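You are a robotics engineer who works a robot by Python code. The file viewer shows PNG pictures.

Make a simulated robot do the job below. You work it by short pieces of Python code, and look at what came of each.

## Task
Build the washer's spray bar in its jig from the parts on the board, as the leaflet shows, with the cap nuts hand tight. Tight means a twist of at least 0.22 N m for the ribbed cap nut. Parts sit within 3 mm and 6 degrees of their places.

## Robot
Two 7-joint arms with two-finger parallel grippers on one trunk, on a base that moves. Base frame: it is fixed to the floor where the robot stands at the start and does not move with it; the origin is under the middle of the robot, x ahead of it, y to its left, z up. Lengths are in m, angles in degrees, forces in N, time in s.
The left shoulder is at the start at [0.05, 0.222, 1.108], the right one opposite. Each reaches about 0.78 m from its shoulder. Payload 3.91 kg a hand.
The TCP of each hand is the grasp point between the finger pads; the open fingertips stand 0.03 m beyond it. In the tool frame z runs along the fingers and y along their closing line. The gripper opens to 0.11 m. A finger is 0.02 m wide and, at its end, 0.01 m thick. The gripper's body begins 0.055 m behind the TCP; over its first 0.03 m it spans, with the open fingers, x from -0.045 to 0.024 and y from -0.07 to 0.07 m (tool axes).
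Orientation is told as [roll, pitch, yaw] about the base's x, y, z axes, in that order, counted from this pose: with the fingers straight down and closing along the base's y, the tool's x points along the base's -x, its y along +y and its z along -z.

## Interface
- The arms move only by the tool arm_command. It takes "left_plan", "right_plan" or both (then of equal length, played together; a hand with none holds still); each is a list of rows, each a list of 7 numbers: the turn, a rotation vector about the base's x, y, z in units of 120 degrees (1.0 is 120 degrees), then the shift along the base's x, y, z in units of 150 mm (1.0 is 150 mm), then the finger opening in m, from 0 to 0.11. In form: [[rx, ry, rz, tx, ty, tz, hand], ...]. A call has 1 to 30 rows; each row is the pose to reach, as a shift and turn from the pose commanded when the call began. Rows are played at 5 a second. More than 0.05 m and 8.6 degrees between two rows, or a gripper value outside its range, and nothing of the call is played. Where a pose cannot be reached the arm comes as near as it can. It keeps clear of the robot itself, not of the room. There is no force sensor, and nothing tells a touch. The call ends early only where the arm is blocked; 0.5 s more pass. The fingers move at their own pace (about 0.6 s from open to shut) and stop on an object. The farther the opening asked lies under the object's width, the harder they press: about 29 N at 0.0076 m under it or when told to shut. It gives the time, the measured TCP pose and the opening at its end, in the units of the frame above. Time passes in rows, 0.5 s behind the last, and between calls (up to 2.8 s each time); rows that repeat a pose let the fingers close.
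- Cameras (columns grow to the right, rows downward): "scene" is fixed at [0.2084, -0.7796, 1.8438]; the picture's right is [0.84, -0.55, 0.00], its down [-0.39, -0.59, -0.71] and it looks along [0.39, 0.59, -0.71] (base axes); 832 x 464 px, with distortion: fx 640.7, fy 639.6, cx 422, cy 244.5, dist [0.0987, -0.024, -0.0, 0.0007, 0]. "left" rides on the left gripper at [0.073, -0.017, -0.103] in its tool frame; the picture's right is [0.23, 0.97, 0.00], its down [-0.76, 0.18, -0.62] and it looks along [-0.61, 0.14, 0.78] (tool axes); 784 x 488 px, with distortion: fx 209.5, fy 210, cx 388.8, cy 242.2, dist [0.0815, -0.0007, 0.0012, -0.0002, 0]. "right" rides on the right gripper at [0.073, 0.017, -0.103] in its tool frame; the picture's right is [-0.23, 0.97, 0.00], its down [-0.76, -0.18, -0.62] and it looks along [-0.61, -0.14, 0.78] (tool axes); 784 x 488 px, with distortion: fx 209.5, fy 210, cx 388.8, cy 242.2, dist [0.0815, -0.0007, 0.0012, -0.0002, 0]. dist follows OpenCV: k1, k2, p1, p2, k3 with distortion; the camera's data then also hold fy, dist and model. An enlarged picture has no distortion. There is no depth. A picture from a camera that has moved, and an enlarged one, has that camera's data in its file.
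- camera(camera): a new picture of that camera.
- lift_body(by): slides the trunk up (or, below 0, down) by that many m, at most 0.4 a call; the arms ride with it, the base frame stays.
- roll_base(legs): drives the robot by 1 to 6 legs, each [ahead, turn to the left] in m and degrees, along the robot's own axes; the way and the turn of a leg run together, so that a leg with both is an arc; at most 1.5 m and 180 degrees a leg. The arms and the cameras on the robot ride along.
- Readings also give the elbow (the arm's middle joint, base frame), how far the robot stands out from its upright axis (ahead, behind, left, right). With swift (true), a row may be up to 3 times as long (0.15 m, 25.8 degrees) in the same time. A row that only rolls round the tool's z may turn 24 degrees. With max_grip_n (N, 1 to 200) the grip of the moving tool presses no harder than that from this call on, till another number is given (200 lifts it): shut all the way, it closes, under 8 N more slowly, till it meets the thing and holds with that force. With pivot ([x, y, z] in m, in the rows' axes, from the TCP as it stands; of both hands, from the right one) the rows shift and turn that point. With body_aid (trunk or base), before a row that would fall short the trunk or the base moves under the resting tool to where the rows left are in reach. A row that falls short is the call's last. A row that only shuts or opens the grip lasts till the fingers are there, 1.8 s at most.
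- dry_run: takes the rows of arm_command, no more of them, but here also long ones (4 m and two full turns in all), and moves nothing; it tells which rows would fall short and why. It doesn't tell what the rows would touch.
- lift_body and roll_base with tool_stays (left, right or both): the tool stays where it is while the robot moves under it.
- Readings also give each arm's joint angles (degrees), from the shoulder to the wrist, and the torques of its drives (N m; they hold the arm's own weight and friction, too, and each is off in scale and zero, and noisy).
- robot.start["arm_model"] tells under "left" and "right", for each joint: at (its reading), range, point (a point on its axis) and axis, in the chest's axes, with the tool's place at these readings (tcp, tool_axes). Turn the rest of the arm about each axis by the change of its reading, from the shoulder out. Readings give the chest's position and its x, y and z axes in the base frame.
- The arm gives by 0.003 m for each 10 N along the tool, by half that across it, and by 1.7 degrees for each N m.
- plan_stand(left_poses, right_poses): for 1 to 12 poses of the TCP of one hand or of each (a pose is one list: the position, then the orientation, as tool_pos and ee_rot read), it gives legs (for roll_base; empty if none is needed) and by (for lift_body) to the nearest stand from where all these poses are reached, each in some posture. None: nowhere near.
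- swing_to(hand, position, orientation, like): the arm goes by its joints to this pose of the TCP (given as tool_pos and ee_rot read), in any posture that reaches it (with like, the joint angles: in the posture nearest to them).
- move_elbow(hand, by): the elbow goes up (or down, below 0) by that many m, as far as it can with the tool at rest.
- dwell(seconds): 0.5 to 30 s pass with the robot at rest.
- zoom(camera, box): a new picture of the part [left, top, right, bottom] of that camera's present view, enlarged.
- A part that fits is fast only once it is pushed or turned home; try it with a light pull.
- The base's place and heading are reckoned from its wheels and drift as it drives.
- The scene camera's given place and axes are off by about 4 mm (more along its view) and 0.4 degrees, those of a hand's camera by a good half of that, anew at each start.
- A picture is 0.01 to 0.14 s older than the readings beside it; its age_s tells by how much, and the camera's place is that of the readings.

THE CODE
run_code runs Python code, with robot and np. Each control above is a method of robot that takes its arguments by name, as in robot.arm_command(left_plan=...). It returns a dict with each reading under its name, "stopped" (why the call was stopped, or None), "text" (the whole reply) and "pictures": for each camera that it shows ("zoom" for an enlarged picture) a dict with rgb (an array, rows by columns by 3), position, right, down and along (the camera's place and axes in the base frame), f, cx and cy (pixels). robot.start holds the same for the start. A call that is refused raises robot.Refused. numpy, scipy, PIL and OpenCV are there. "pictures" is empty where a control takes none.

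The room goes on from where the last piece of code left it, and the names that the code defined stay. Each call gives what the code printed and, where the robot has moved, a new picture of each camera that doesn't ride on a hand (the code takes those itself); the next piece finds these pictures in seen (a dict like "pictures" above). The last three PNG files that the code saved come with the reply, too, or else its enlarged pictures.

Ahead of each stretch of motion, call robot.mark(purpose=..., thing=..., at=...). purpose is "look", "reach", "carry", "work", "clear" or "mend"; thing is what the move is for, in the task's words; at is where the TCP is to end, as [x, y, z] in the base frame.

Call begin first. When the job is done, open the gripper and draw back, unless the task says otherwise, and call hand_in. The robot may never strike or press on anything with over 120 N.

Request:
begin()

```text
The code runs in /workdir/runs/start0.
t: 0.0
left_tool_pos: [0.4442, 0.1076, 1.13]
left_ee_rot: [0.0, -0.1, 0.0]
left_grip_width: 0.1099
left_joint angles: [106.6, 25.2, -72.8, 84.1, -76.3, 115.1, -115.7]
left_joint torques: [17.16, 0.32, 4.27, -1.77, 0.16, 0.03, 0.03]
left_elbow: [0.3153, 0.3326, 1.1931]
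right_tool_pos: [0.3357, -0.226, 1.1424]
right_ee_rot: [0.1, 0.0, -0.1]
right_grip_width: 0.11
right_joint angles: [-16.5, 134.7, 44.8, 111.5, 136.9, -90.7, 46.3]
right_joint torques: [7.45, 4.74, 2.61, -2.8, -0.03, 0.1, -0.1]
right_elbow: [0.1247, -0.426, 1.3127]
trunk travel left (down, up): [-0.35, 0.132]
robot x, y, heading: [-0.0001, 0.0001, -0.0]
stands out: [0.489, 0.293, 0.401, 0.498]
chest position: [-0.0001, 0.0009, 1.1088]
chest axes: [[1.0, 0.0, 0.0], [0.0, 1.0, 0.0], [0.0, 0.0, 1.0]]
at 0 s; pictures: scene
```

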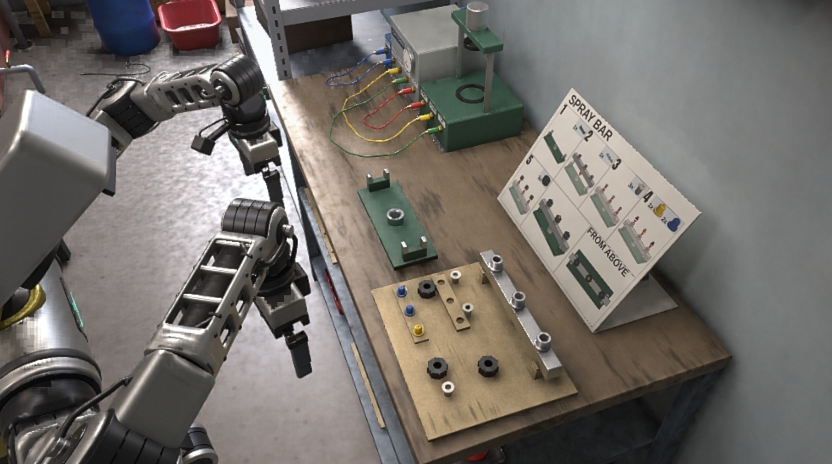

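```python
from PIL import Image
import cv2
print(robot.start.keys())
print(robot.start['arm_model'])
def save(p,name):
    Image.fromarray(p['rgb']).save(name)
z=robot.zoom(camera='scene',box=[490,80,710,340])
print({k:v for k,v in z['pictures']['zoom'].items() if k!='rgb'}, z['pictures']['zoom']['rgb'].shape)
save(z['pictures']['zoom'],'a.png')
z=robot.zoom(camera='scene',box=[360,240,590,450]);save(z['pictures']['zoom'],'b.png')
z=robot.zoom(camera='scene',box=[340,160,460,280]);save(z['pictures']['zoom'],'c.png')
```

```text
dict_keys(['stopped', 'text', 't', 'left_tool_pos', 'left_ee_rot', 'left_grip_width', 'left_joint angles', 'left_joint torques', 'left_elbow', 'right_tool_pos', 'right_ee_rot', 'right_grip_width', 'right_joint angles', 'right_joint torques', 'right_elbow', 'trunk travel left (down, up)', 'robot x, y, heading', 'stands out', 'chest position', 'chest axes', 'pictures', 'arm_model'])
{'left': {'at': [106.59, 25.17, -72.75, 84.07, -76.27, 115.09, -115.73], 'range': [[-66.0, 170.0], [-23.0, 147.0], [-147.0, 147.0], [2.0, 144.0], [-164.0, 164.0], [-115.0, 115.0], [-172.0, 172.0]], 'point': [[0.05, 0.1578, 0.0], [0.05, 0.2222, 0.0], [0.1274, 0.2602, 0.0231], [0.3142, 0.3315, 0.0849], [0.367, 0.2666, 0.1283], [0.4439, 0.1069, 0.2115], [0.444, 0.1068, 0.1565]], 'axis': [[0.0, -1.0, 0.0], [-0.2855, 0.0, 0.9584], [-0.8674, -0.4254, -0.2583], [0.3935, -0.2684, -0.8793], [-0.3927, 0.8157, -0.4247], [0.9009, 0.434, 0.0008], [-0.001, 0.0002, 1.0]], 'slides': [False, False, False, False, False, False, False], 'tcp': [0.4441, 0.1068, 0.0215], 'tool_axes': [[-1.0, 0.0002, -0.001], [0.0002, 1.0, -0.0002], [0.001, -0.0002, -1.0]]}, 'right': {'at': [-16.45, 134.72, 44.83, 111.47, 136.87, -90.73, 46.29], 'range': [[-66.0, 170.0], [-23.0, 147.0], [-147.0, 147.0], [2.0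, 144.0], [-164.0, 164.0], [-115.0, 115.0], [-172.0, 172.0]], 'point': [[0.05, -0.1578, 0.0], [0.05, -0.2222, 0.0], [0.0678, -0.2857, 0.0602], [0.1257, -0.4238, 0.2064], [0.1993, -0.3669, 0.2222], [0.3348, -0.2255, 0.2248], [0.3348, -0.2255, 0.1698]], 'axis': [[0.0, -1.0, 0.0], [-0.9591, 0.0, 0.2832], [0.1993, -0.7106, 0.6748], [-0.5333, 0.499, 0.683], [0.6921, 0.7217, 0.0131], [0.7218, -0.6921, 0.0008], [0.0008, -0.0002, -1.0]], 'slides': [False, False, False, False, False, False, False], 'tcp': [0.3349, -0.2256, 0.0348], 'tool_axes': [[-1.0, 0.0015, -0.0008], [0.0015, 1.0, -0.0002], [0.0008, -0.0002, -1.0]]}}
{'position': array([ 0.2084, -0.7796,  1.8438]), 'right': array([ 0.8368, -0.5476,  0.    ]), 'down': array([-0.3861, -0.59  , -0.7091]), 'along': array([ 0.3883,  0.5933, -0.7051]), 'f': 1140.5, 'cx': 104.4, 'cy': 291.0, 'age_s': 0.048} (461, 832, 3)
at 0 s; pictures: a.png, b.png, c.png
```

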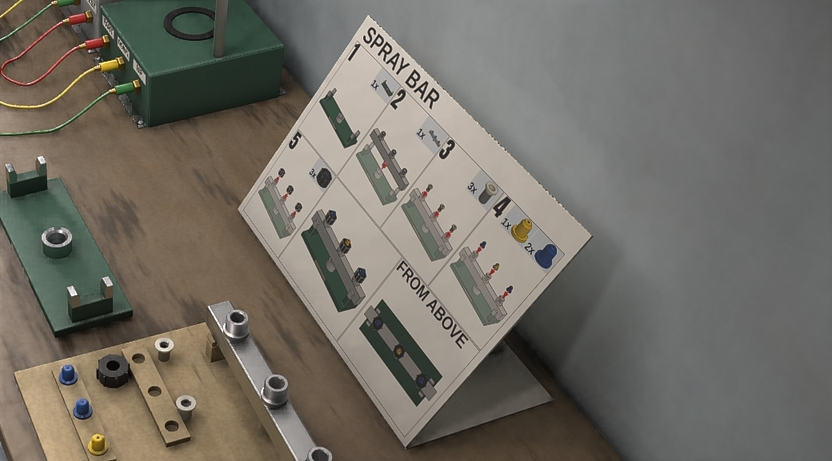

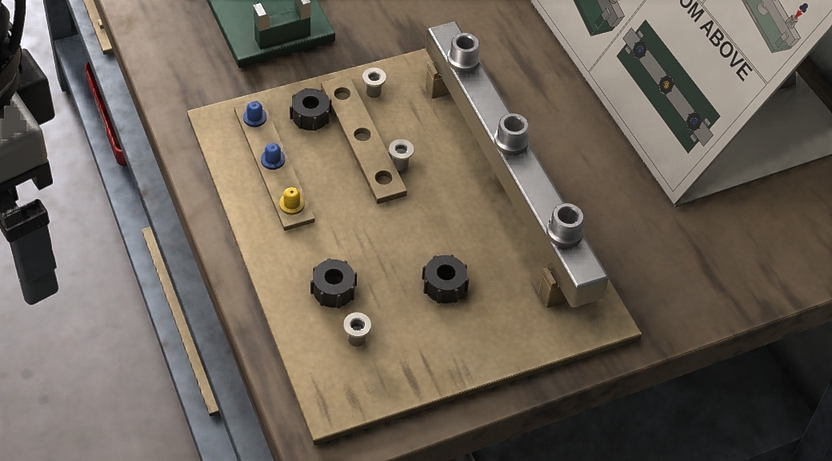

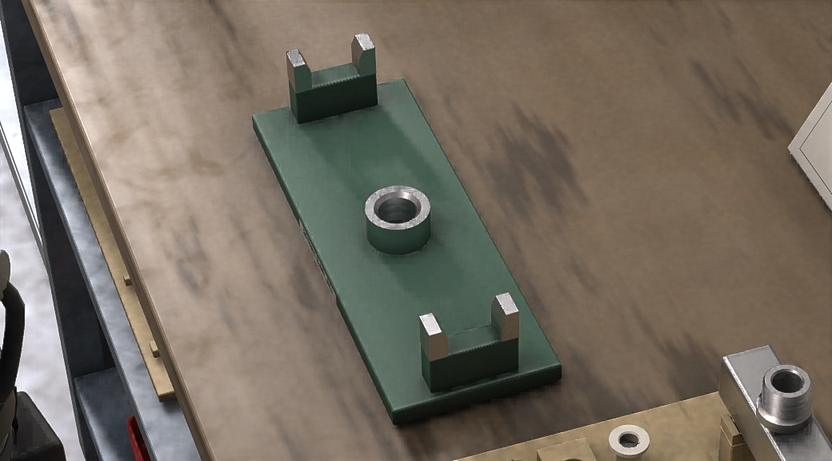

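```python
Z={}
def zoom(cam,box,name=None):
    z=robot.zoom(camera=cam,box=box)['pictures']['zoom']
    if name: save(z,name); Z[name]=z
    return z
zoom('scene',[500,90,640,230],'a.png')
zoom('scene',[580,140,700,270],'b.png')
zoom('scene',[500,160,630,320],'c.png')
```

```text
at 0 s; pictures: a.png, b.png, c.png
```

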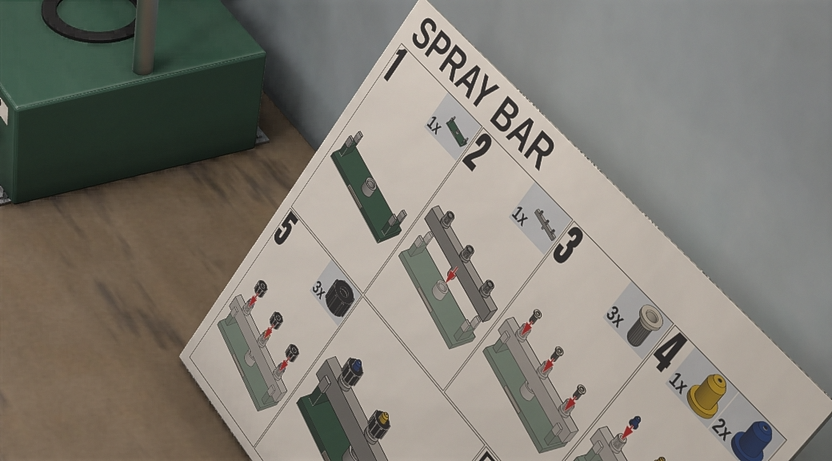

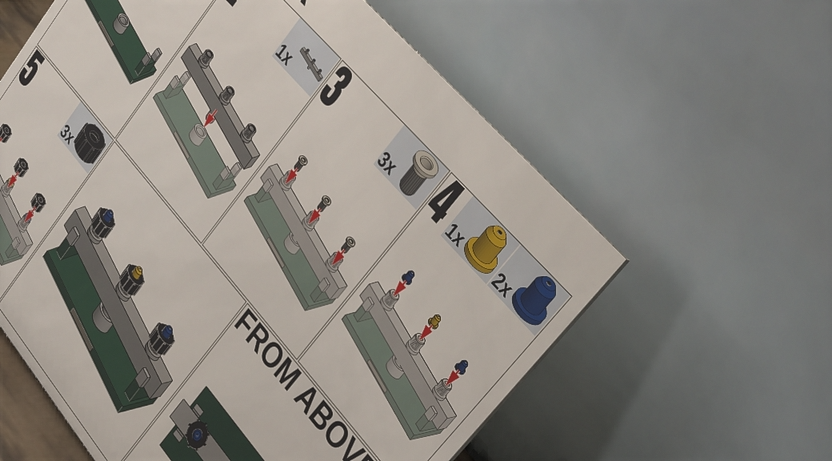

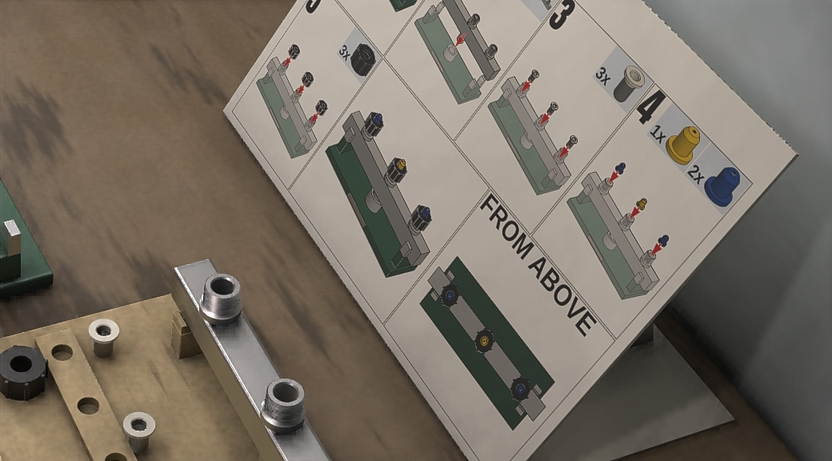

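```python
zoom('scene',[385,265,485,345],'a.png')
zoom('scene',[410,340,510,410],'b.png')
zoom('scene',[470,240,580,390],'c.png')
```

```text
at 0 s; pictures: a.png, b.png, c.png
```

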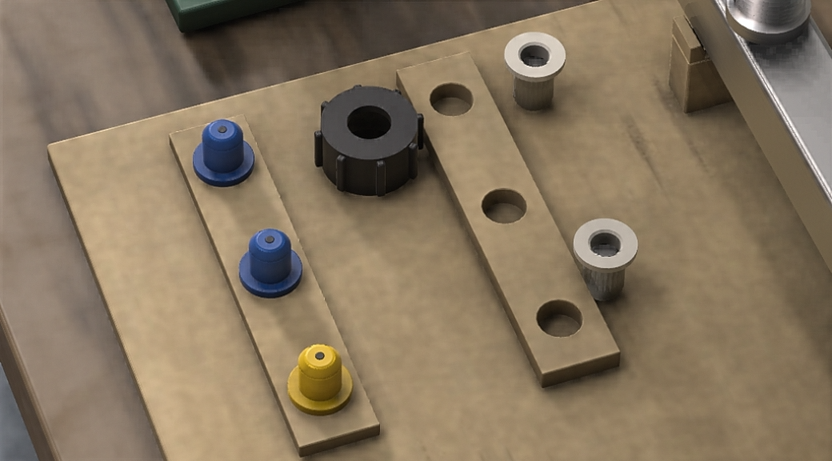

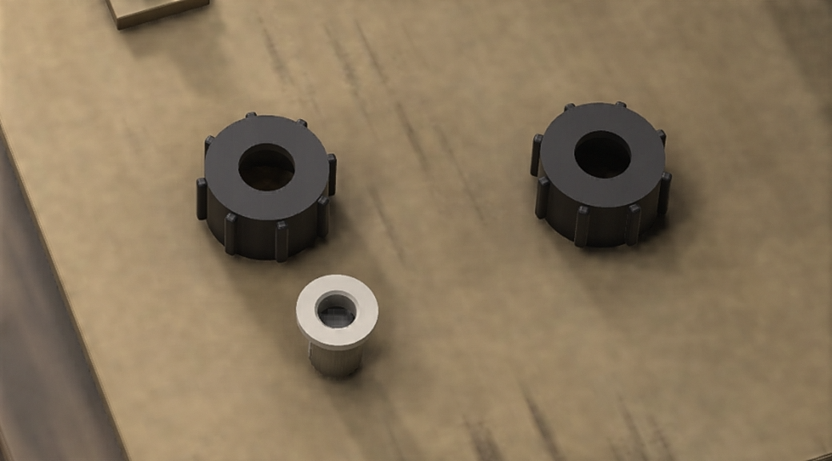

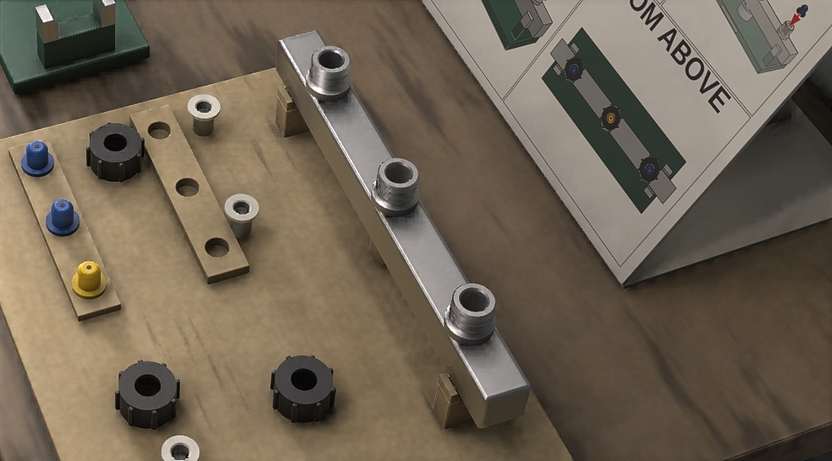

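```python
for c in ['left','right']:
    p=robot.camera(camera=c)['pictures'][c]
    save(p,c+'.png'); print({k:v for k,v in p.items() if k!='rgb'})
p=robot.camera(camera='scene')['pictures']['scene']; print({k:v for k,v in p.items() if k!='rgb'})
zoom('scene',[545,125,625,205],'a.png')
```

```text
{'position': array([0.3715, 0.0877, 1.2331]), 'right': array([-0.2259,  0.9742, -0.0014]), 'down': array([0.7613, 0.1774, 0.6236]), 'along': array([ 0.6077,  0.1398, -0.7818]), 'f': 209.5, 'cx': 388.8, 'cy': 242.2, 'fy': 210.0, 'dist': array([ 0.0815, -0.0007,  0.0012, -0.0002,  0.    ]), 'model': 'radial', 'age_s': 0.051}
{'position': array([ 0.2636, -0.2089,  1.2454]), 'right': array([ 0.228 ,  0.9737, -0.0017]), 'down': array([ 0.7613, -0.1771,  0.6238]), 'along': array([ 0.607 , -0.1435, -0.7816]), 'f': 209.5, 'cx': 388.8, 'cy': 242.2, 'fy': 210.0, 'dist': array([ 0.0815, -0.0007,  0.0012, -0.0002,  0.    ]), 'model': 'radial', 'age_s': 0.036}
{'position': array([ 0.2084, -0.7796,  1.8438]), 'right': array([ 0.8368, -0.5476,  0.    ]), 'down': array([-0.3861, -0.59  , -0.7091]), 'along': array([ 0.3883,  0.5933, -0.7051]), 'f': 640.7, 'cx': 422.0, 'cy': 244.5, 'fy': 639.6, 'dist': array([ 0.0987, -0.024 , -0.    ,  0.0007,  0.    ]), 'model': 'radial', 'age_s': 0.048}
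at 0 s; pictures: left.png, right.png, a.png
```

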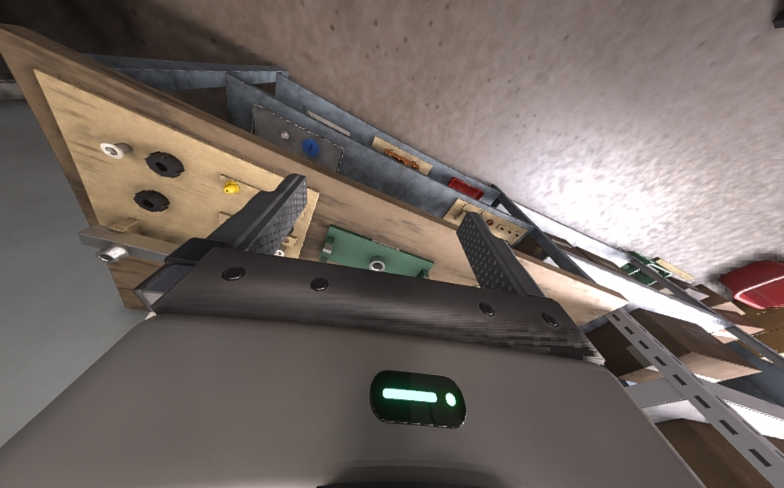

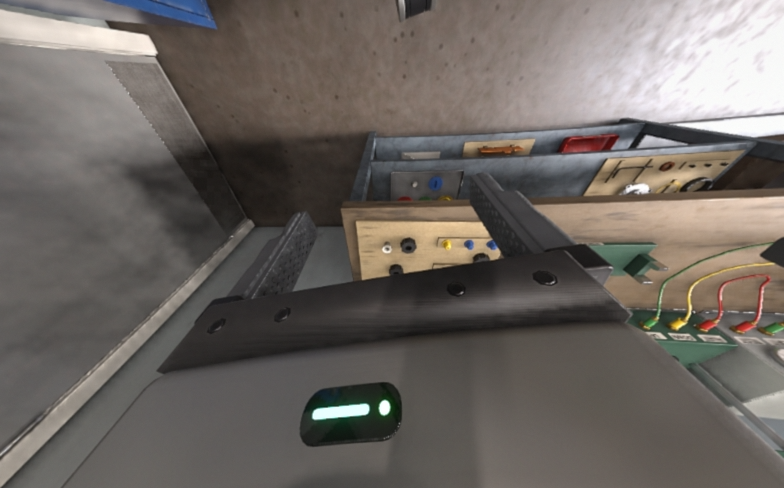

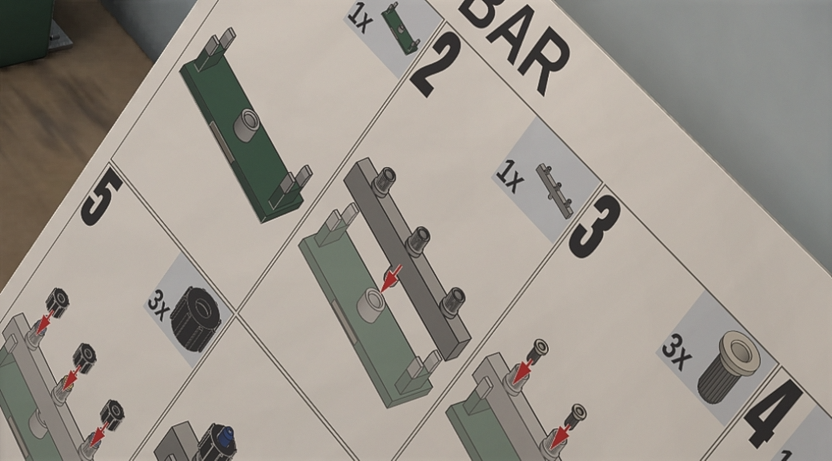

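```python
def ray(p,u,v):
    fy=p.get('fy',p['f'])
    if 'dist' in p and p['dist'] is not None:
        K=np.array([[p['f'],0,p['cx']],[0,fy,p['cy']],[0,0,1.]])
        x,y=cv2.undistortPoints(np.array([[[u,v]]],float),K,np.array(p['dist'],float))[0,0]
    else:
        x,y=(u-p['cx'])/p['f'],(v-p['cy'])/fy
    d=x*np.array(p['right'])+y*np.array(p['down'])+np.array(p['along'])
    return np.array(p['position'],float),d/np.linalg.norm(d)
def onz(p,u,v,z):
    o,d=ray(p,u,v); return o+d*(z-o[2])/d[2]
def proj(p,X):
    X=np.atleast_2d(X)-np.array(p['position']); 
    x=X@np.array(p['right']);y=X@np.array(p['down']);z=X@np.array(p['along'])
    x=x/z;y=y/z
    if 'dist' in p and p['dist'] is not None:
        k1,k2,p1,p2,k3=p['dist']; r2=x*x+y*y; k=1+k1*r2+k2*r2**2+k3*r2**3
        x,y=x*k+2*p1*x*y+p2*(r2+2*x*x), y*k+p1*(r2+2*y*y)+2*p2*x*y
    return np.stack([p['f']*x+p['cx'],p.get('fy',p['f'])*y+p['cy']],1)
def tri(rays):
    A=np.zeros((3,3));b=np.zeros(3)
    for o,d in rays:
        M=np.eye(3)-np.outer(d,d);A+=M;b+=M@o
    X=np.linalg.solve(A,b)
    return X,[float(np.linalg.norm((np.eye(3)-np.outer(d,d))@(X-o))) for o,d in rays]
np.set_printoptions(precision=4,suppress=True)
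l1=zoom('left',[80,120,260,280],'l1.png')
r1=zoom('right',[350,205,510,295],'r1.png')
l2=zoom('left',[310,210,450,290],'l2.png')
for z in (l1,r1,l2): print({k:v for k,v in z.items() if k!='rgb'}, z['rgb'].shape)
```

```text
{'position': array([0.3715, 0.0877, 1.2331]), 'right': array([-0.2259,  0.9742, -0.0014]), 'down': array([0.7613, 0.1774, 0.6236]), 'along': array([ 0.6077,  0.1398, -0.7818]), 'f': 670.4, 'cx': 1022.2, 'cy': 371.6, 'age_s': 0.051} (488, 784, 3)
{'position': array([ 0.2636, -0.2089,  1.2454]), 'right': array([ 0.228 ,  0.9737, -0.0017]), 'down': array([ 0.7613, -0.1771,  0.6238]), 'along': array([ 0.607 , -0.1435, -0.7816]), 'f': 1046.7, 'cx': 193.3, 'cy': 205.9, 'age_s': 0.036} (488, 784, 3)
{'position': array([0.3715, 0.0877, 1.2331]), 'right': array([-0.2259,  0.9742, -0.0014]), 'down': array([0.7613, 0.1774, 0.6236]), 'along': array([ 0.6077,  0.1398, -0.7818]), 'f': 1184.7, 'cx': 440.3, 'cy': 200.6, 'age_s': 0.051} (488, 784, 3)
at 0 s; pictures: l1.png, r1.png, l2.png
```

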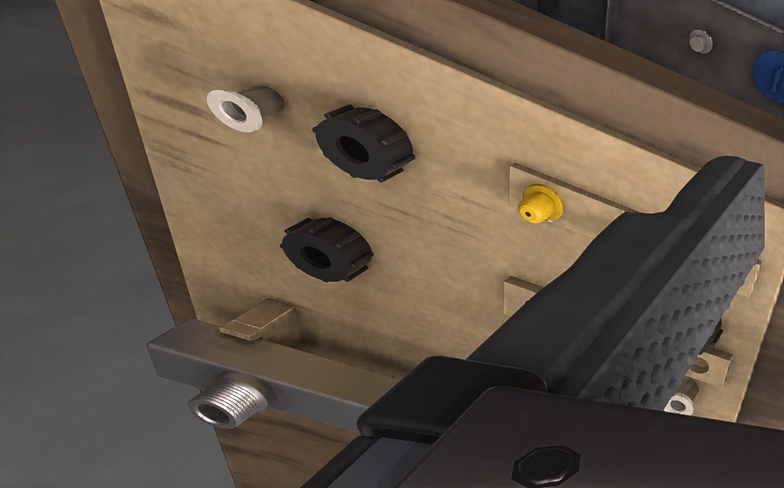

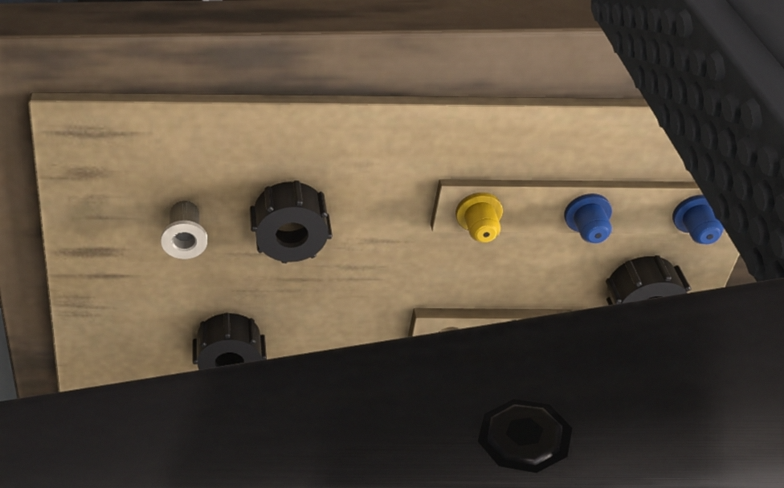

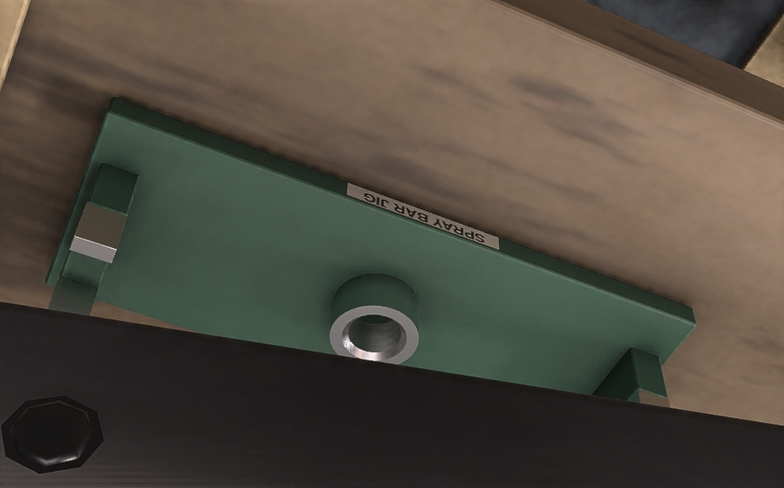

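```python
sa=zoom('scene',[385,265,485,345],'sa.png')
sb=zoom('scene',[410,340,510,410],'sb.png')
sc=zoom('scene',[470,240,580,390],'sc.png')
sj=zoom('scene',[340,160,460,280],'sj.png')
def T(*obs):
    X,r=tri([ray(p,u,v) for p,u,v in obs]); return X,np.round(np.array(r)*1000,1)
print('yellow tip',T((sa,319.5,355.5),(l1,528,214),(r1,486,234.5)))
print('blue2 tip',T((sa,269.5,239.5),(r1,596.5,235.5)))
print('blue1 tip',T((sa,222,129),(r1,711,235.5)))
print('str3 top',T((sb,337,310),(l1,235,110.5),(r1,184.5,240)))
print('nutA top',T((sb,266.5,167),(l1,353,150),(r1,291.5,234)))
print('nutB top',T((sb,602.5,154.5),(l1,318,257),(r1,229,360)))
print('port3 top',T((sc,474,300),(l1,213,412)))
print('socket top',T((sj,397.5,206.5),(l2,374,337)))
print('str1 top',T((sa,534.5,55.5),(l1,679,405)))
print('jig corner near right',T((sj,392,411),(l2,110,112)))
print('jig corner near left',T((sj,253,115),(l2,695,322)))
```

```text
yellow tip (array([ 0.6055, -0.1496,  0.875 ]), array([8.7, 4.5, 5.4]))
blue2 tip (array([ 0.6294, -0.0908,  0.8611]), array([5.3, 5.3]))
blue1 tip (array([ 0.6454, -0.0352,  0.8564]), array([4.6, 4.6]))
str3 top (array([ 0.5777, -0.2872,  0.874 ]), array([8.7, 4.3, 5.3]))
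nutA top (array([ 0.5889, -0.238 ,  0.8704]), array([8.7, 4.1, 5.6]))
nutB top (array([ 0.6686, -0.285 ,  0.869 ]), array([8.8, 4.4, 5.8]))
port3 top (array([ 0.7534, -0.3281,  0.9346]), array([6.4, 6.4]))
socket top (array([0.7386, 0.1443, 0.8742]), array([6.9, 6.9]))
str1 top (array([ 0.7445, -0.0798,  0.8745]), array([6.6, 6.6]))
jig corner near right (array([0.6584, 0.0226, 0.8566]), array([6.5, 6.5]))
jig corner near left (array([0.7215, 0.2898, 0.8487]), array([7.4, 7.4]))
at 0 s; pictures: sb.png, sc.png, sj.png
```

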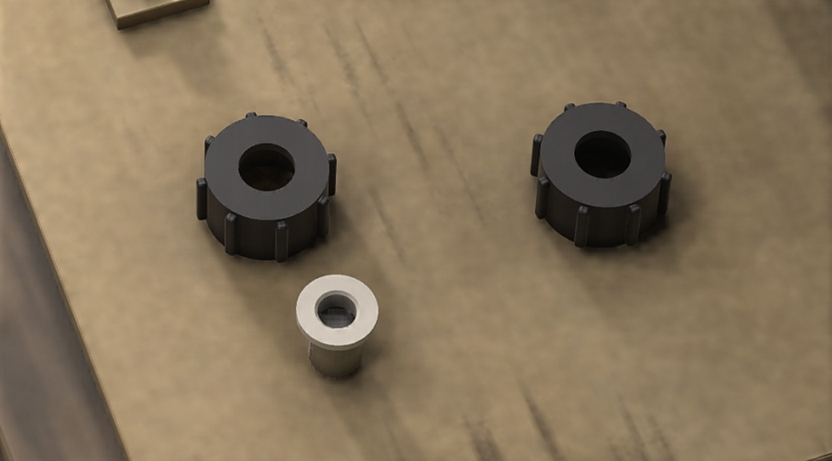

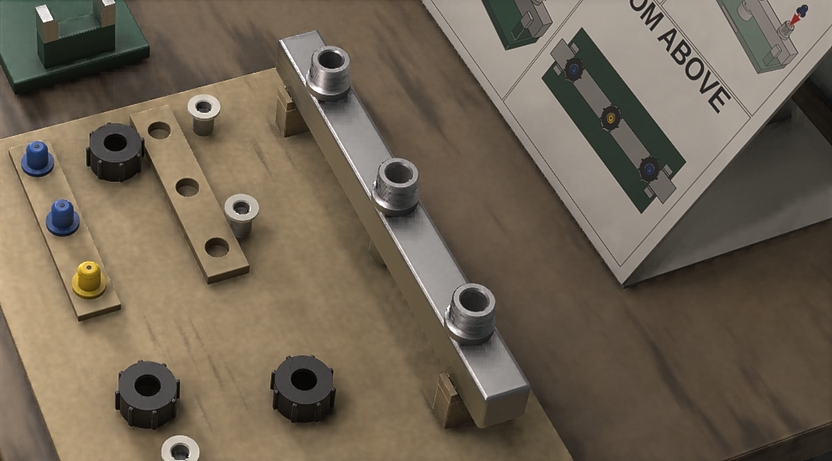

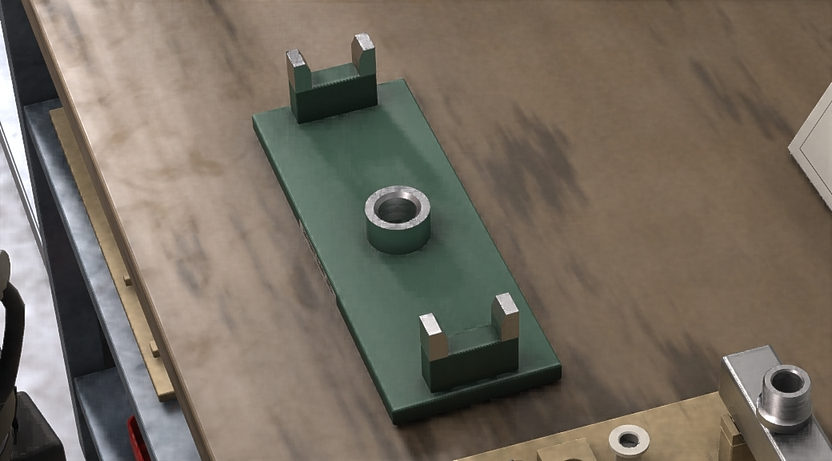

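```python
s1=zoom('scene',[100,200,520,464],'s1.png')
r2=zoom('right',[300,0,700,250],'r2.png')
l3=zoom('left',[0,0,400,250],'l3.png')
```

```text
at 0 s; pictures: s1.png, r2.png, l3.png
```

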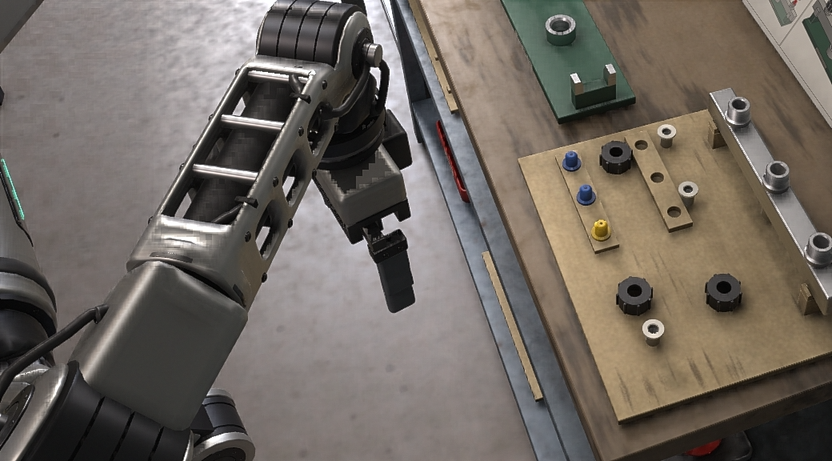

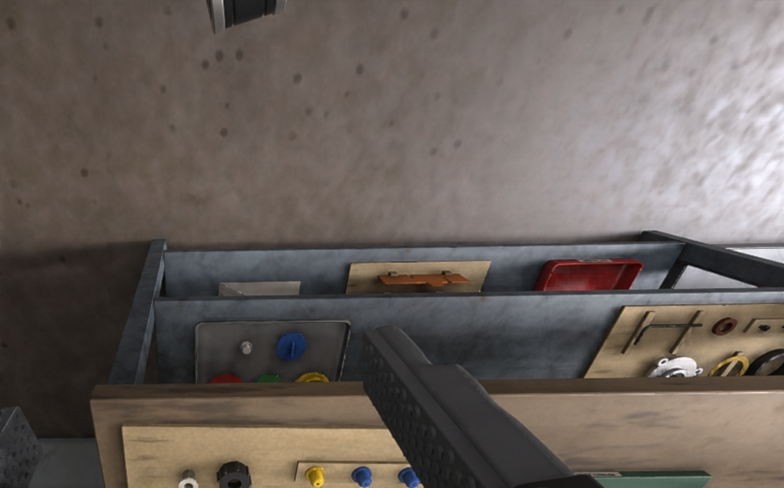

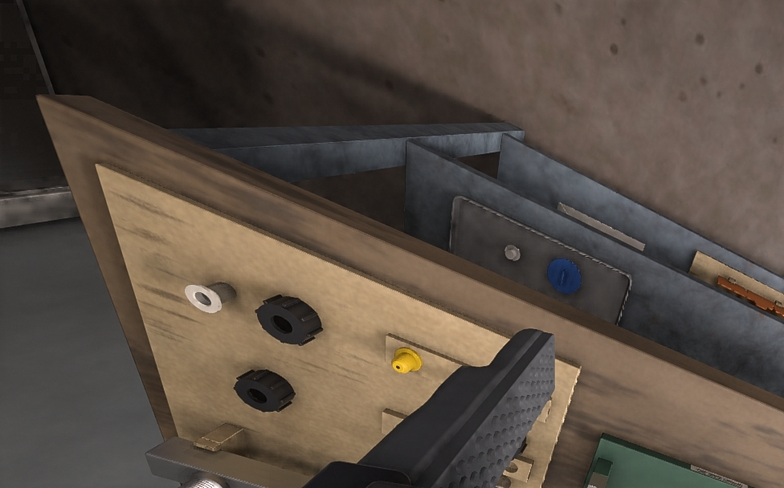

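```python
from scipy.optimize import least_squares
from scipy.spatial.transform import Rotation as R
def corr(p,c,ep=None):
    # c: 6 numbers, shift and turn in camera axes
    q={k:v for k,v in p.items() if k!='rgb'}
    A=np.stack([p['right'],p['down'],p['along']],1).astype(float)
    U,_,Vt=np.linalg.svd(A);A=U@Vt
    pos=np.array(p['position'],float)+A@c[:3]
    A=A@R.from_rotvec(c[3:]).as_matrix()
    q.update(position=pos,right=A[:,0],down=A[:,1],along=A[:,2]); return q
obs0=[('yel',[('s',sa,319.5,355.5),('l',l1,528,214),('r',r1,486,234.5)]),
('bl2',[('s',sa,269.5,239.5),('r',r1,596.5,235.5)]),
('bl1',[('s',sa,222,129),('r',r1,711,235.5)]),
('st3',[('s',sb,337,310),('l',l1,235,110.5),('r',r1,184.5,240)]),
('nA',[('s',sb,266.5,167),('l',l1,353,150),('r',r1,291.5,234)]),
('nB',[('s',sb,602.5,154.5),('l',l1,318,257),('r',r1,229,360)]),
('p3',[('s',sc,474,300),('l',l1,213,412)]),
('sock',[('s',sj,397.5,206.5),('l',l2,374,337)]),
('st1',[('s',sa,534.5,55.5),('l',l1,679,405)]),
('jc1',[('s',sj,392,411),('l',l2,110,112)]),
('jc2',[('s',sj,253,115),('l',l2,695,322)]),
('bc_fr',[('s',s1,619,420),('l',l3,95,165),('r',r1,30,99)]),
('bc_fl',[('s',s1,518,158),('l',l3,580,368)]),
('tc',[('l',l3,36,96),('r',r2,90,399)]),
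('knob',[('l',l3,565,277),('r',r2,291.5,348)]),
('leg',[('l',l3,524,131),('r',r2,165,240)]),
]
def BA0(obs):
    names=[n for n,_ in obs]
    X0=np.array([tri([ray(p,u,v) for _,p,u,v in o])[0] for _,o in obs])
    sig={'s':[.004,.004,.008]+[np.radians(.4)]*3,'l':[.0023]*3+[np.radians(.23)]*3,'r':[.0023]*3+[np.radians(.23)]*3}
    def f(x):
        C={'s':x[0:6],'l':x[6:12],'r':x[12:18]};X=x[18:].reshape(-1,3);r=[]
        for k in C: r+=list(C[k]/np.array(sig[k]))
        for (n,o),Xi in zip(obs,X):
            for k,p,u,v in o: r+=list((proj(corr(p,C[k]),Xi)[0]-[u,v])/0.8)
        return np.array(r)
    s=least_squares(f,np.r_[np.zeros(18),X0.ravel()],x_scale=0.01,loss='soft_l1')
    return s,dict(zip(names,s.x[18:].reshape(-1,3))),{'s':s.x[:6],'l':s.x[6:12],'r':s.x[12:18]}
s,P0,C0=BA0(obs0)
for k,v in P0.items(): print(k,v)
for k,v in C0.items(): print(k,v[:3]*1000,np.degrees(v[3:]))
print(np.round(s.fun[18:]*.8,1))
```

```text
yel [ 0.6014 -0.1505  0.8737]
bl2 [ 0.6138 -0.1004  0.8736]
bl1 [ 0.6277 -0.0478  0.8711]
st3 [ 0.5739 -0.288   0.8727]
nA [ 0.5849 -0.2388  0.8691]
nB [ 0.6639 -0.2854  0.8683]
p3 [ 0.7475 -0.3276  0.9304]
sock [0.7306 0.1432 0.8728]
st1 [ 0.738  -0.0794  0.8708]
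jc1 [0.6526 0.023  0.8527]
jc2 [0.712  0.2862 0.8497]
bc_fr [ 0.4976 -0.3413  0.8498]
bc_fl [ 0.5817 -0.0022  0.8475]
tc [ 0.4647 -0.3661  0.8406]
knob [ 0.6236 -0.1156  0.4828]
leg [ 0.495  -0.3406 -0.011 ]
s [-2.7597  1.7131  0.8142] [-0.3877 -0.2452  0.2507]
l [ 1.2109  0.314  -0.3772] [0.0159 0.0936 0.1303]
r [-1.0082  1.0523  0.9166] [-0.1374 -0.0574 -0.2041]
[-0.  -0.  -0.1  0.2 -0.1 -0.2 -0.   0.4  0.4  0.3 -0.  -0.1 -0.1 -0.1
 -0.  -0.1 -0.2  0.9 -0.2 -1.   0.1 -0.1 -0.1 -0.   0.1 -0.2  0.  -0.1
  0.1 -0.3 -0.1  0.1 -0.2  0.3  0.   0.4  0.  -0.1 -0.  -0.1  0.1 -0.1
 -0.  -0.2  0.3 -0.6 -0.  -0.5 -0.1  0.3  0.1  0.2 -0.2  0.3  0.3 -0.6
  0.   0.6 -0.7  0.9 -0.   1.   0.1 -0.3 -0.   0.6  0.  -0.1 -0.   0.1
  0.  -0.  -0.   0. ]
at 0 s; pictures: none, as the robot has not moved
```

```python
th=np.radians(-13.9); EU=np.array([np.cos(th),np.sin(th),0]); EV=np.array([-np.sin(th),np.cos(th),0])
def uv(X): return np.array([X@EU,X@EV,X[2]])
S=lambda p: corr(p,C0['s'])
print('wheel',tri([ray(S(s1),235,440),ray(corr(r2,C0['r']),218,25)]))
print('wheel r',onz(corr(r2,C0['r']),218,30,0.1),onz(corr(r2,C0['r']),280,12,0.1))
sfull=robot.camera(camera='scene')['pictures']['scene']
for n,(u,v) in dict(leafL=(498,199),leafR=(593,333)).items(): X=onz(S(sfull),u,v,0.842); print(n,X,uv(X))
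for n,(p,u,v,z) in dict(p1=(sc,331,60,.930),p2=(sc,399,173,.930),p3=(sc,474,300,.930),st2=(sa,605.5,243,.8715),st1=(sa,534.5,55.5,.8715),nC=(sa,369,123,.868)).items():
    X=onz(S(p),u,v,z); P0[n]=X; print(n,X,uv(X))
for n in P0: print(n,uv(P0[n]))
zoom('scene',[0,250,300,464],'a.png')
zoom('right',[330,0,530,100],'b.png')
zoom('left',[584,0,784,125],'c.png')
```

```text
wheel (array([ 0.2077, -0.1857,  0.8851]), [0.022366882695352978, 0.02236688269535304])
wheel r [ 0.1605 -0.1432  0.1   ] [ 0.163  -0.0305  0.1   ]
leafL [0.9762 0.0825 0.842 ] [0.9278 0.3146 0.842 ]
leafR [ 0.8858 -0.3261  0.842 ] [ 0.9382 -0.1037  0.842 ]
p1 [ 0.796 -0.134  0.93 ] [0.8049 0.0611 0.93  ]
p2 [ 0.7724 -0.2306  0.93  ] [ 0.8052 -0.0383  0.93  ]
p3 [ 0.748  -0.3272  0.93  ] [ 0.8047 -0.1379  0.93  ]
st2 [ 0.7084 -0.1625  0.8715] [0.7267 0.0124 0.8715]
st1 [ 0.7376 -0.0799  0.8715] [0.7352 0.0996 0.8715]
nC [ 0.6732 -0.0714  0.868 ] [0.6706 0.0924 0.868 ]
yel [ 0.6199 -0.0016  0.8737]
bl2 [0.62   0.05   0.8736]
bl1 [0.6208 0.1044 0.8711]
st3 [ 0.6263 -0.1417  0.8727]
nA [ 0.6252 -0.0913  0.8691]
nB [ 0.713  -0.1176  0.8683]
p3 [ 0.8047 -0.1379  0.93  ]
sock [0.6748 0.3145 0.8728]
st1 [0.7352 0.0996 0.8715]
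jc1 [0.628  0.1791 0.8527]
jc2 [0.6224 0.4489 0.8497]
bc_fr [ 0.565  -0.2117  0.8498]
bc_fl [0.5652 0.1376 0.8475]
tc [ 0.5391 -0.2437  0.8406]
knob [0.6331 0.0376 0.4828]
leg [ 0.5624 -0.2117 -0.011 ]
p1 [0.8049 0.0611 0.93  ]
p2 [ 0.8052 -0.0383  0.93  ]
st2 [0.7267 0.0124 0.8715]
nC [0.6706 0.0924 0.868 ]
at 0 s; pictures: a.png, b.png, c.png
```

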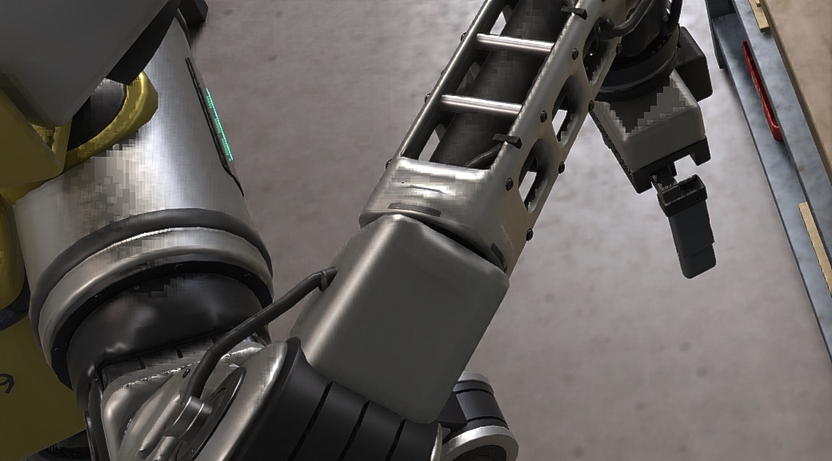

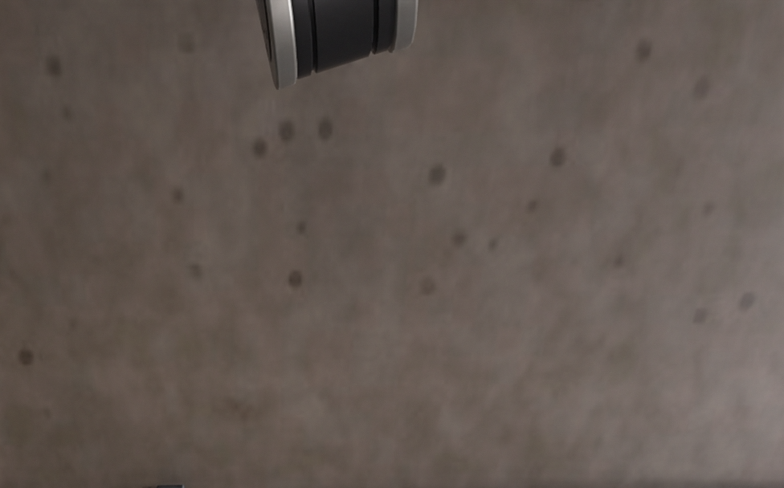

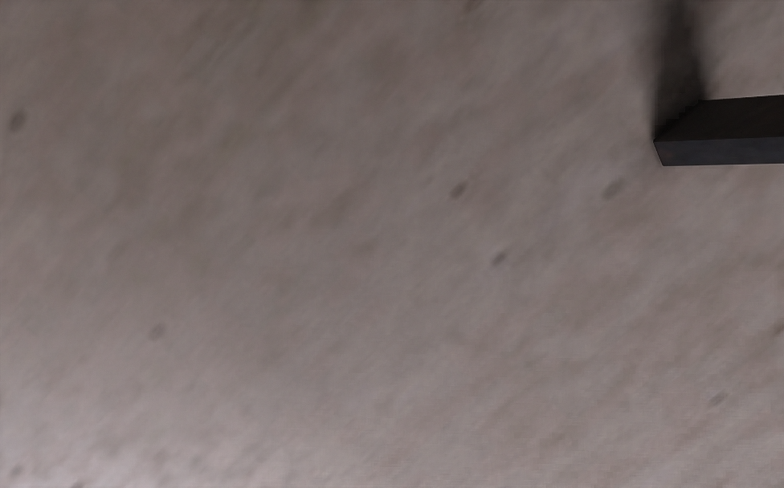

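```python
AM=robot.start['arm_model']
def FK(side,q):
    m=AM[side]; Rm=np.eye(3); t=np.zeros(3); pts=[]
    for a,p,q0,qi in zip(m['axis'],m['point'],m['at'],q):
        a=np.array(a)/np.linalg.norm(a);p=np.array(p)
        pts.append(Rm@p+t)
        Ri=R.from_rotvec(a*np.radians(qi-q0)).as_matrix()
        t=Rm@(p-Ri@p)+t; Rm=Rm@Ri
    return Rm@np.array(m['tcp'])+t, Rm@np.array(m['tool_axes']).T, pts
R0=np.diag([-1.,1,-1])
def Rtool(rpy): return R.from_euler('xyz',rpy,degrees=True).as_matrix()@R0
def IK(side,pos,Rt,q0,elz=None):
    lo,hi=np.array(AM[side]['range']).T
    def f(q):
        p,Rm,pts=FK(side,q)
        r=list((p-pos)*1000)+list(np.degrees(R.from_matrix(Rm@Rt.T).as_rotvec())*5)+list((q-q0)*0.002)
        if elz is not None: r.append((pts[3][2]-elz)*20)
        return r
    s=least_squares(f,np.clip(q0,lo+1,hi-1),bounds=(lo,hi)); return s.x,np.linalg.norm(s.fun[:6]),FK(side,s.x)[2][3]
def W(u,v,z): return u*EU+v*EV+np.array([0,0,z])
chest=np.array([0.30,0.18,1.108]); q=np.array(AM['right']['at'])
for n,X,yaw in [('bar',W(.805,-.075,.92),76),('bar',W(.805,-.075,.92),-104),('barjig',W(.675,.28,.92),77),('barjig',W(.675,.28,.92),-103),('st3',W(.626,-.142,.895),-14),('st1',W(.735,.1,.895),-14),('yel',W(.62,0,.89),-14),('P1',W(.672,.415,.95),-14),('P2',W(.675,.315,.95),-14),('P3',W(.677,.215,.95),-14),('P1up',W(.672,.415,1.02),-14)]:
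    qq,e,el=IK('right',X-chest,Rtool([0,0,yaw]),q,0.12); print(n,yaw,np.round(qq),round(e,2),el+chest)
print(robot.plan_stand(right_poses=[list(W(.805,-.075,.92))+[0,0,76],list(W(.672,.415,.95))+[0,0,-14],list(W(.626,-.142,.895))+[0,0,-14],list(W(.62,0,.89))+[0,0,-14],list(W(.672,.415,1.02))+[0,0,-14]]))
```

```text
bar 76 [-46. 129.  18.  81. 125. -64. -71.] 0.0 [ 0.4997 -0.2707  1.2277]
bar -104 [-46. 129.  18.  81. 125. -64. 108.] 0.0 [ 0.5    -0.2704  1.228 ]
barjig 77 [-66. 147.  64. 110. 105. -67.  -7.] 43.82 [ 0.5905 -0.1893  1.2054]
barjig -103 [-66. 147.  63. 110. 105. -67. 172.] 44.0 [ 0.5905 -0.1894  1.2053]
st3 -14 [-66.  73.  67. 119.  84. -93.  27.] 0.03 [ 0.2885 -0.3318  1.072 ]
st1 -14 [-54. 137.  36. 105. 111. -59.  57.] 0.0 [ 0.5419 -0.2364  1.228 ]
yel -14 [-19. 117.   0. 132.  97. -59.  59.] 0.0 [ 0.4119 -0.3082  1.228 ]
P1 -14 [-66. 147.  71. 111. 106. -63.  88.] 148.57 [ 0.59   -0.1885  1.2079]
P2 -14 [-66. 147.  70. 109. 106. -70.  85.] 66.01 [ 0.5901 -0.1887  1.2073]
P3 -14 [-60. 146.  59. 109. 110. -71.  79.] 0.0 [ 0.5764 -0.1948  1.2282]
P1up -14 [-66. 147.  80. 108. 109. -72.  87.] 142.64 [ 0.5891 -0.1878  1.2109]
{'stopped': None, 'text': 'legs: [[0.0, 33.7], [0.2704, 0.0], [0.0, -3.7]]\nby: 0.0', 'legs': [[0.0, 33.7], [0.2704, 0.0], [0.0, -3.7]], 'by': 0.0, 'pictures': {}}
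at 0 s; pictures: scene
```

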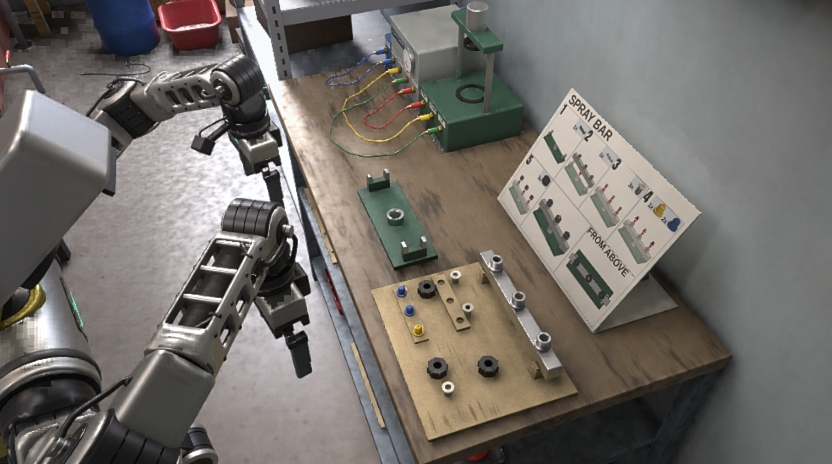

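```python
keys=[('bar',W(.805,-.075,.92)),('barup',W(.805,-.075,1.0)),('st3',W(.626,-.142,.895)),('nB',W(.713,-.118,.885)),('st1',W(.735,.1,.895)),('yel',W(.62,0,.89)),('P1',W(.672,.415,.95)),('P3',W(.677,.215,.95)),('P1up',W(.672,.415,1.0))]
def best(side,pos,q0):
    lo,hi=np.array(AM[side]['range']).T
    def f(q):
        p,Rm,pts=FK(side,q)
        m=np.minimum(q-lo,hi-q)[:6]
        return list((p-pos)*1000)+list((Rm[:2,2])*300)+list(np.maximum(0,30-m)*0.05)+[(q[6])*0.001]+list((q-q0)*0.002)
    s=least_squares(f,np.clip(q0,lo+1,hi-1),bounds=(lo,hi),max_nfev=60); q=s.x
    p,Rm,pts=FK(side,q)
    yaw=np.degrees(np.arctan2(-Rm[1,0],-Rm[0,0]))
    return q,np.linalg.norm(s.fun[:5]),np.minimum(q-lo,hi-q)[:6].min(),pts[3],yaw
def stand(side,u0,v0,hrel,q0,cz=1.108,verbose=True):
    c=W(u0,v0,cz);h=np.radians(hrel)+th;Rz=R.from_rotvec([0,0,h]).as_matrix()
    print('---',side,u0,v0,hrel,c,np.degrees(h))
    for n,X in keys:
        q,e,m,el,yaw=best(side,Rz.T@(X-c),np.array(q0,float))
        print(n,np.round(q),'err',round(e,1),'marg',round(m),'elbow',np.round(uv(Rz@el+c),2),'yaw@j7=0',round(yaw+hrel))
stand('right',.19,.2,44,AM['right']['at'])
stand('right',.25,.25,14,[100,30,70,90,70,90,0])
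stand('left',.26,-.08,0,AM['left']['at'])
stand('left',.25,-.04,-15,AM['left']['at'])
```

```text
--- right 0.19 0.2 44 [0.2325 0.1485 1.108 ] 30.099999999999998
bar [ -44.   70.   62.   88.   74. -105.   39.] err 0.0 marg 10 elbow [ 0.54 -0.17  1.04] yaw@j7=0 -15
barup [ -51.   76.   78.   85.   78. -115.   41.] err 0.0 marg 0 elbow [ 0.56 -0.16  1.07] yaw@j7=0 -17
st3 [ 39. 142. -89. 120. 115. -45.  40.] err 0.0 marg 5 elbow [ 0.42 -0.17  1.28] yaw@j7=0 -29
nB [ -51.   49.   72.  106.   69. -108.   38.] err 0.0 marg 7 elbow [ 0.45 -0.19  0.99] yaw@j7=0 -19
st1 [-38.  81.  39. 113.  84. -93.  38.] err 0.0 marg 22 elbow [ 0.58 -0.14  1.07] yaw@j7=0 23
yel [ -55.   46.   66.  137.   76. -109.   41.] err 0.0 marg 6 elbow [ 0.43 -0.19  0.99] yaw@j7=0 8
P1 [-65. 147.  59.  88. 112. -75.  30.] err 0.0 marg 0 elbow [0.66 0.13 1.21] yaw@j7=0 60
P3 [-29. 116.  24. 119. 107. -73.  38.] err 0.0 marg 25 elbow [ 0.62 -0.06  1.22] yaw@j7=0 45
P1up [-61. 147.  62.  86. 115. -81.  30.] err 0.0 marg 0 elbow [0.65 0.13 1.23] yaw@j7=0 59
--- right 0.25 0.25 14 [0.3027 0.1826 1.108 ] 0.10000000000000014
bar [113.  -5. 122.  82.  60.  67.  -1.] err 0.0 marg 18 elbow [0.62 0.12 1.22] yaw@j7=0 131
barup [123.  -4. 121.  79.  50.  73.  -1.] err 0.0 marg 19 elbow [0.6  0.11 1.26] yaw@j7=0 136
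st3 [125.   2. 121. 119.  67.  49.  -1.] err 0.0 marg 25 elbow [0.6  0.08 1.27] yaw@j7=0 93
nB [116.  -2. 123. 102.  67.  56.  -1.] err 0.0 marg 21 elbow [0.62 0.11 1.23] yaw@j7=0 110
st1 [127. -23. 147. 103.  57.  51. 172.] err 13.0 marg 0 elbow [0.55 0.21 1.26] yaw@j7=0 -28
yel [137. -14. 144. 132.  68.  36.  -6.] err 0.0 marg 3 elbow [0.54 0.16 1.31] yaw@j7=0 116
P1 [ 94. -23. 147.   2.  44. 102. 172.] err 128.8 marg 0 elbow [0.6  0.22 1.11] yaw@j7=0 46
P3 [132. -23. 147.  96.  53.  69. 172.] err 119.9 marg 0 elbow [0.54 0.2  1.28] yaw@j7=0 -19
P1up [101. -23. 147.   2.  46. 107. 172.] err 124.1 marg 0 elbow [0.59 0.22 1.14] yaw@j7=0 47
--- left 0.26 -0.08 0 [ 0.2332 -0.1401  1.108 ] -13.9
bar [ 94.   2. -99.  54. -81.  86. -92.] err 0.0 marg 25 elbow [0.61 0.13 1.13] yaw@j7=0 37
barup [ 108.    0. -109.   50.  -64.   88.  -92.] err 0.0 marg 23 elbow [0.6  0.12 1.19] yaw@j7=0 41
st3 [ 90.   4. -95.  95. -90.  85. -92.] err 0.0 marg 27 elbow [0.61 0.15 1.11] yaw@j7=0 -3
nB [ 89.   5. -95.  78. -90.  85. -92.] err 0.0 marg 28 elbow [0.61 0.15 1.1 ] yaw@j7=0 15
st1 [ 91.  40. -95.  94. -90.  85. -93.] err 0.0 marg 30 elbow [0.55 0.32 1.11] yaw@j7=0 34
yel [ 90.  32. -96. 117. -93.  85. -93.] err 0.0 marg 27 elbow [0.57 0.28 1.11] yaw@j7=0 3
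P1 [ 118.   78. -118.   86.  -84.   90.  -93.] err 0.0 marg 25 elbow [0.38 0.43 1.14] yaw@j7=0 80
P3 [ 113.   63. -112.  108.  -81.   85.  -93.] err 0.0 marg 30 elbow [0.45 0.4  1.16] yaw@j7=0 44
P1up [ 127.   76. -120.   84.  -82.   97.  -93.] err 0.0 marg 18 elbow [0.39 0.43 1.15] yaw@j7=0 81
--- left 0.25 -0.04 -15 [ 0.2331 -0.0989  1.108 ] -28.899999999999995
bar [ 95.  20. -99.  68. -82.  85. -93.] err 0.0 marg 30 elbow [0.65 0.17 1.13] yaw@j7=0 25
barup [ 111.   17. -112.   65.  -65.   85.  -93.] err 0.0 marg 30 elbow [0.64 0.16 1.21] yaw@j7=0 29
st3 [ 91.  15. -95. 100. -90.  85. -93.] err 0.0 marg 30 elbow [0.65 0.14 1.11] yaw@j7=0 -12
nB [ 89.  19. -94.  86. -91.  85. -93.] err 0.0 marg 30 elbow [0.65 0.16 1.1 ] yaw@j7=0 5
st1 [ 91.  57. -96. 106. -91.  85. -93.] err 0.0 marg 30 elbow [0.59 0.35 1.11] yaw@j7=0 24
yel [ 90.  44. -96. 124. -93.  85. -92.] err 0.0 marg 20 elbow [0.63 0.29 1.11] yaw@j7=0 -8
P1 [ 51. 106. -55. 100. -80.  85. -93.] err 0.0 marg 30 elbow [0.39 0.45 1.16] yaw@j7=0 76
P3 [ 122.   82. -118.  120.  -84.   91.  -93.] err 0.0 marg 24 elbow [0.48 0.43 1.13] yaw@j7=0 35
P1up [ 33. 113. -37.  98. -71.  86. -93.] err 0.0 marg 29 elbow [0.39 0.44 1.2 ] yaw@j7=0 78
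at 0 s; pictures: none, as the robot has not moved
```

```python
pr=robot.camera(camera='right')['pictures']['right']
for u,v in [(160,55),(200,130),(252,222),(120,350),(0,470),(215,25),(100,0)]:
    X=onz(pr,u,v,0.0); print((u,v),X,uv(X))
stand('left',.265,-.115,0,AM['left']['at'])
zoom('right',[0,0,330,300],'a.png')
```

```text
(160, 55) [ 0.0499 -1.1345  0.    ] [ 0.321  -1.0893  0.    ]
(200, 130) [ 0.3061 -1.2033  0.    ] [ 0.5862 -1.0945  0.    ]
(252, 222) [ 0.8451 -1.3108  0.    ] [ 1.1352 -1.0694  0.    ]
(120, 350) [ 2.0059 -3.5666  0.    ] [ 2.804  -2.9803  0.    ]
(0, 470) [ 5.1554 -9.4298  0.    ] [ 7.2697 -7.9152  0.    ]
(215, 25) [ 0.0149 -0.8534  0.    ] [ 0.2195 -0.8248  0.    ]
(100, 0) [-0.0971 -1.199   0.    ] [ 0.1938 -1.1873  0.    ]
--- left 0.265 -0.115 0 [ 0.2296 -0.1753  1.108 ] -13.9
bar [ 95.  10. -99.  62. -82.  85. -93.] err 0.0 marg 30 elbow [0.61 0.14 1.13] yaw@j7=0 36
barup [ 110.    7. -111.   59.  -63.   85.  -93.] err 0.0 marg 30 elbow [0.6  0.12 1.2 ] yaw@j7=0 40
st3 [ 91.  11. -95. 102. -90.  85. -93.] err 0.0 marg 30 elbow [0.61 0.15 1.11] yaw@j7=0 -4
nB [ 89.  12. -95.  85. -91.  85. -93.] err 0.0 marg 30 elbow [0.61 0.15 1.1 ] yaw@j7=0 14
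st1 [ 91.  46. -96.  96. -90.  85. -93.] err 0.0 marg 30 elbow [0.54 0.31 1.11] yaw@j7=0 37
yel [ 90.  39. -96. 121. -93.  85. -92.] err 0.0 marg 23 elbow [0.56 0.28 1.11] yaw@j7=0 6
P1 [ 118.   79. -118.   81.  -85.   91.  -93.] err 0.0 marg 24 elbow [0.38 0.4  1.13] yaw@j7=0 87
P3 [ 117.   67. -117.  107.  -81.   85.  -93.] err 0.0 marg 30 elbow [0.44 0.37 1.16] yaw@j7=0 50
P1up [ 127.   77. -119.   79.  -84.   98.  -93.] err 0.0 marg 17 elbow [0.39 0.39 1.15] yaw@j7=0 87
at 0 s; pictures: a.png
```

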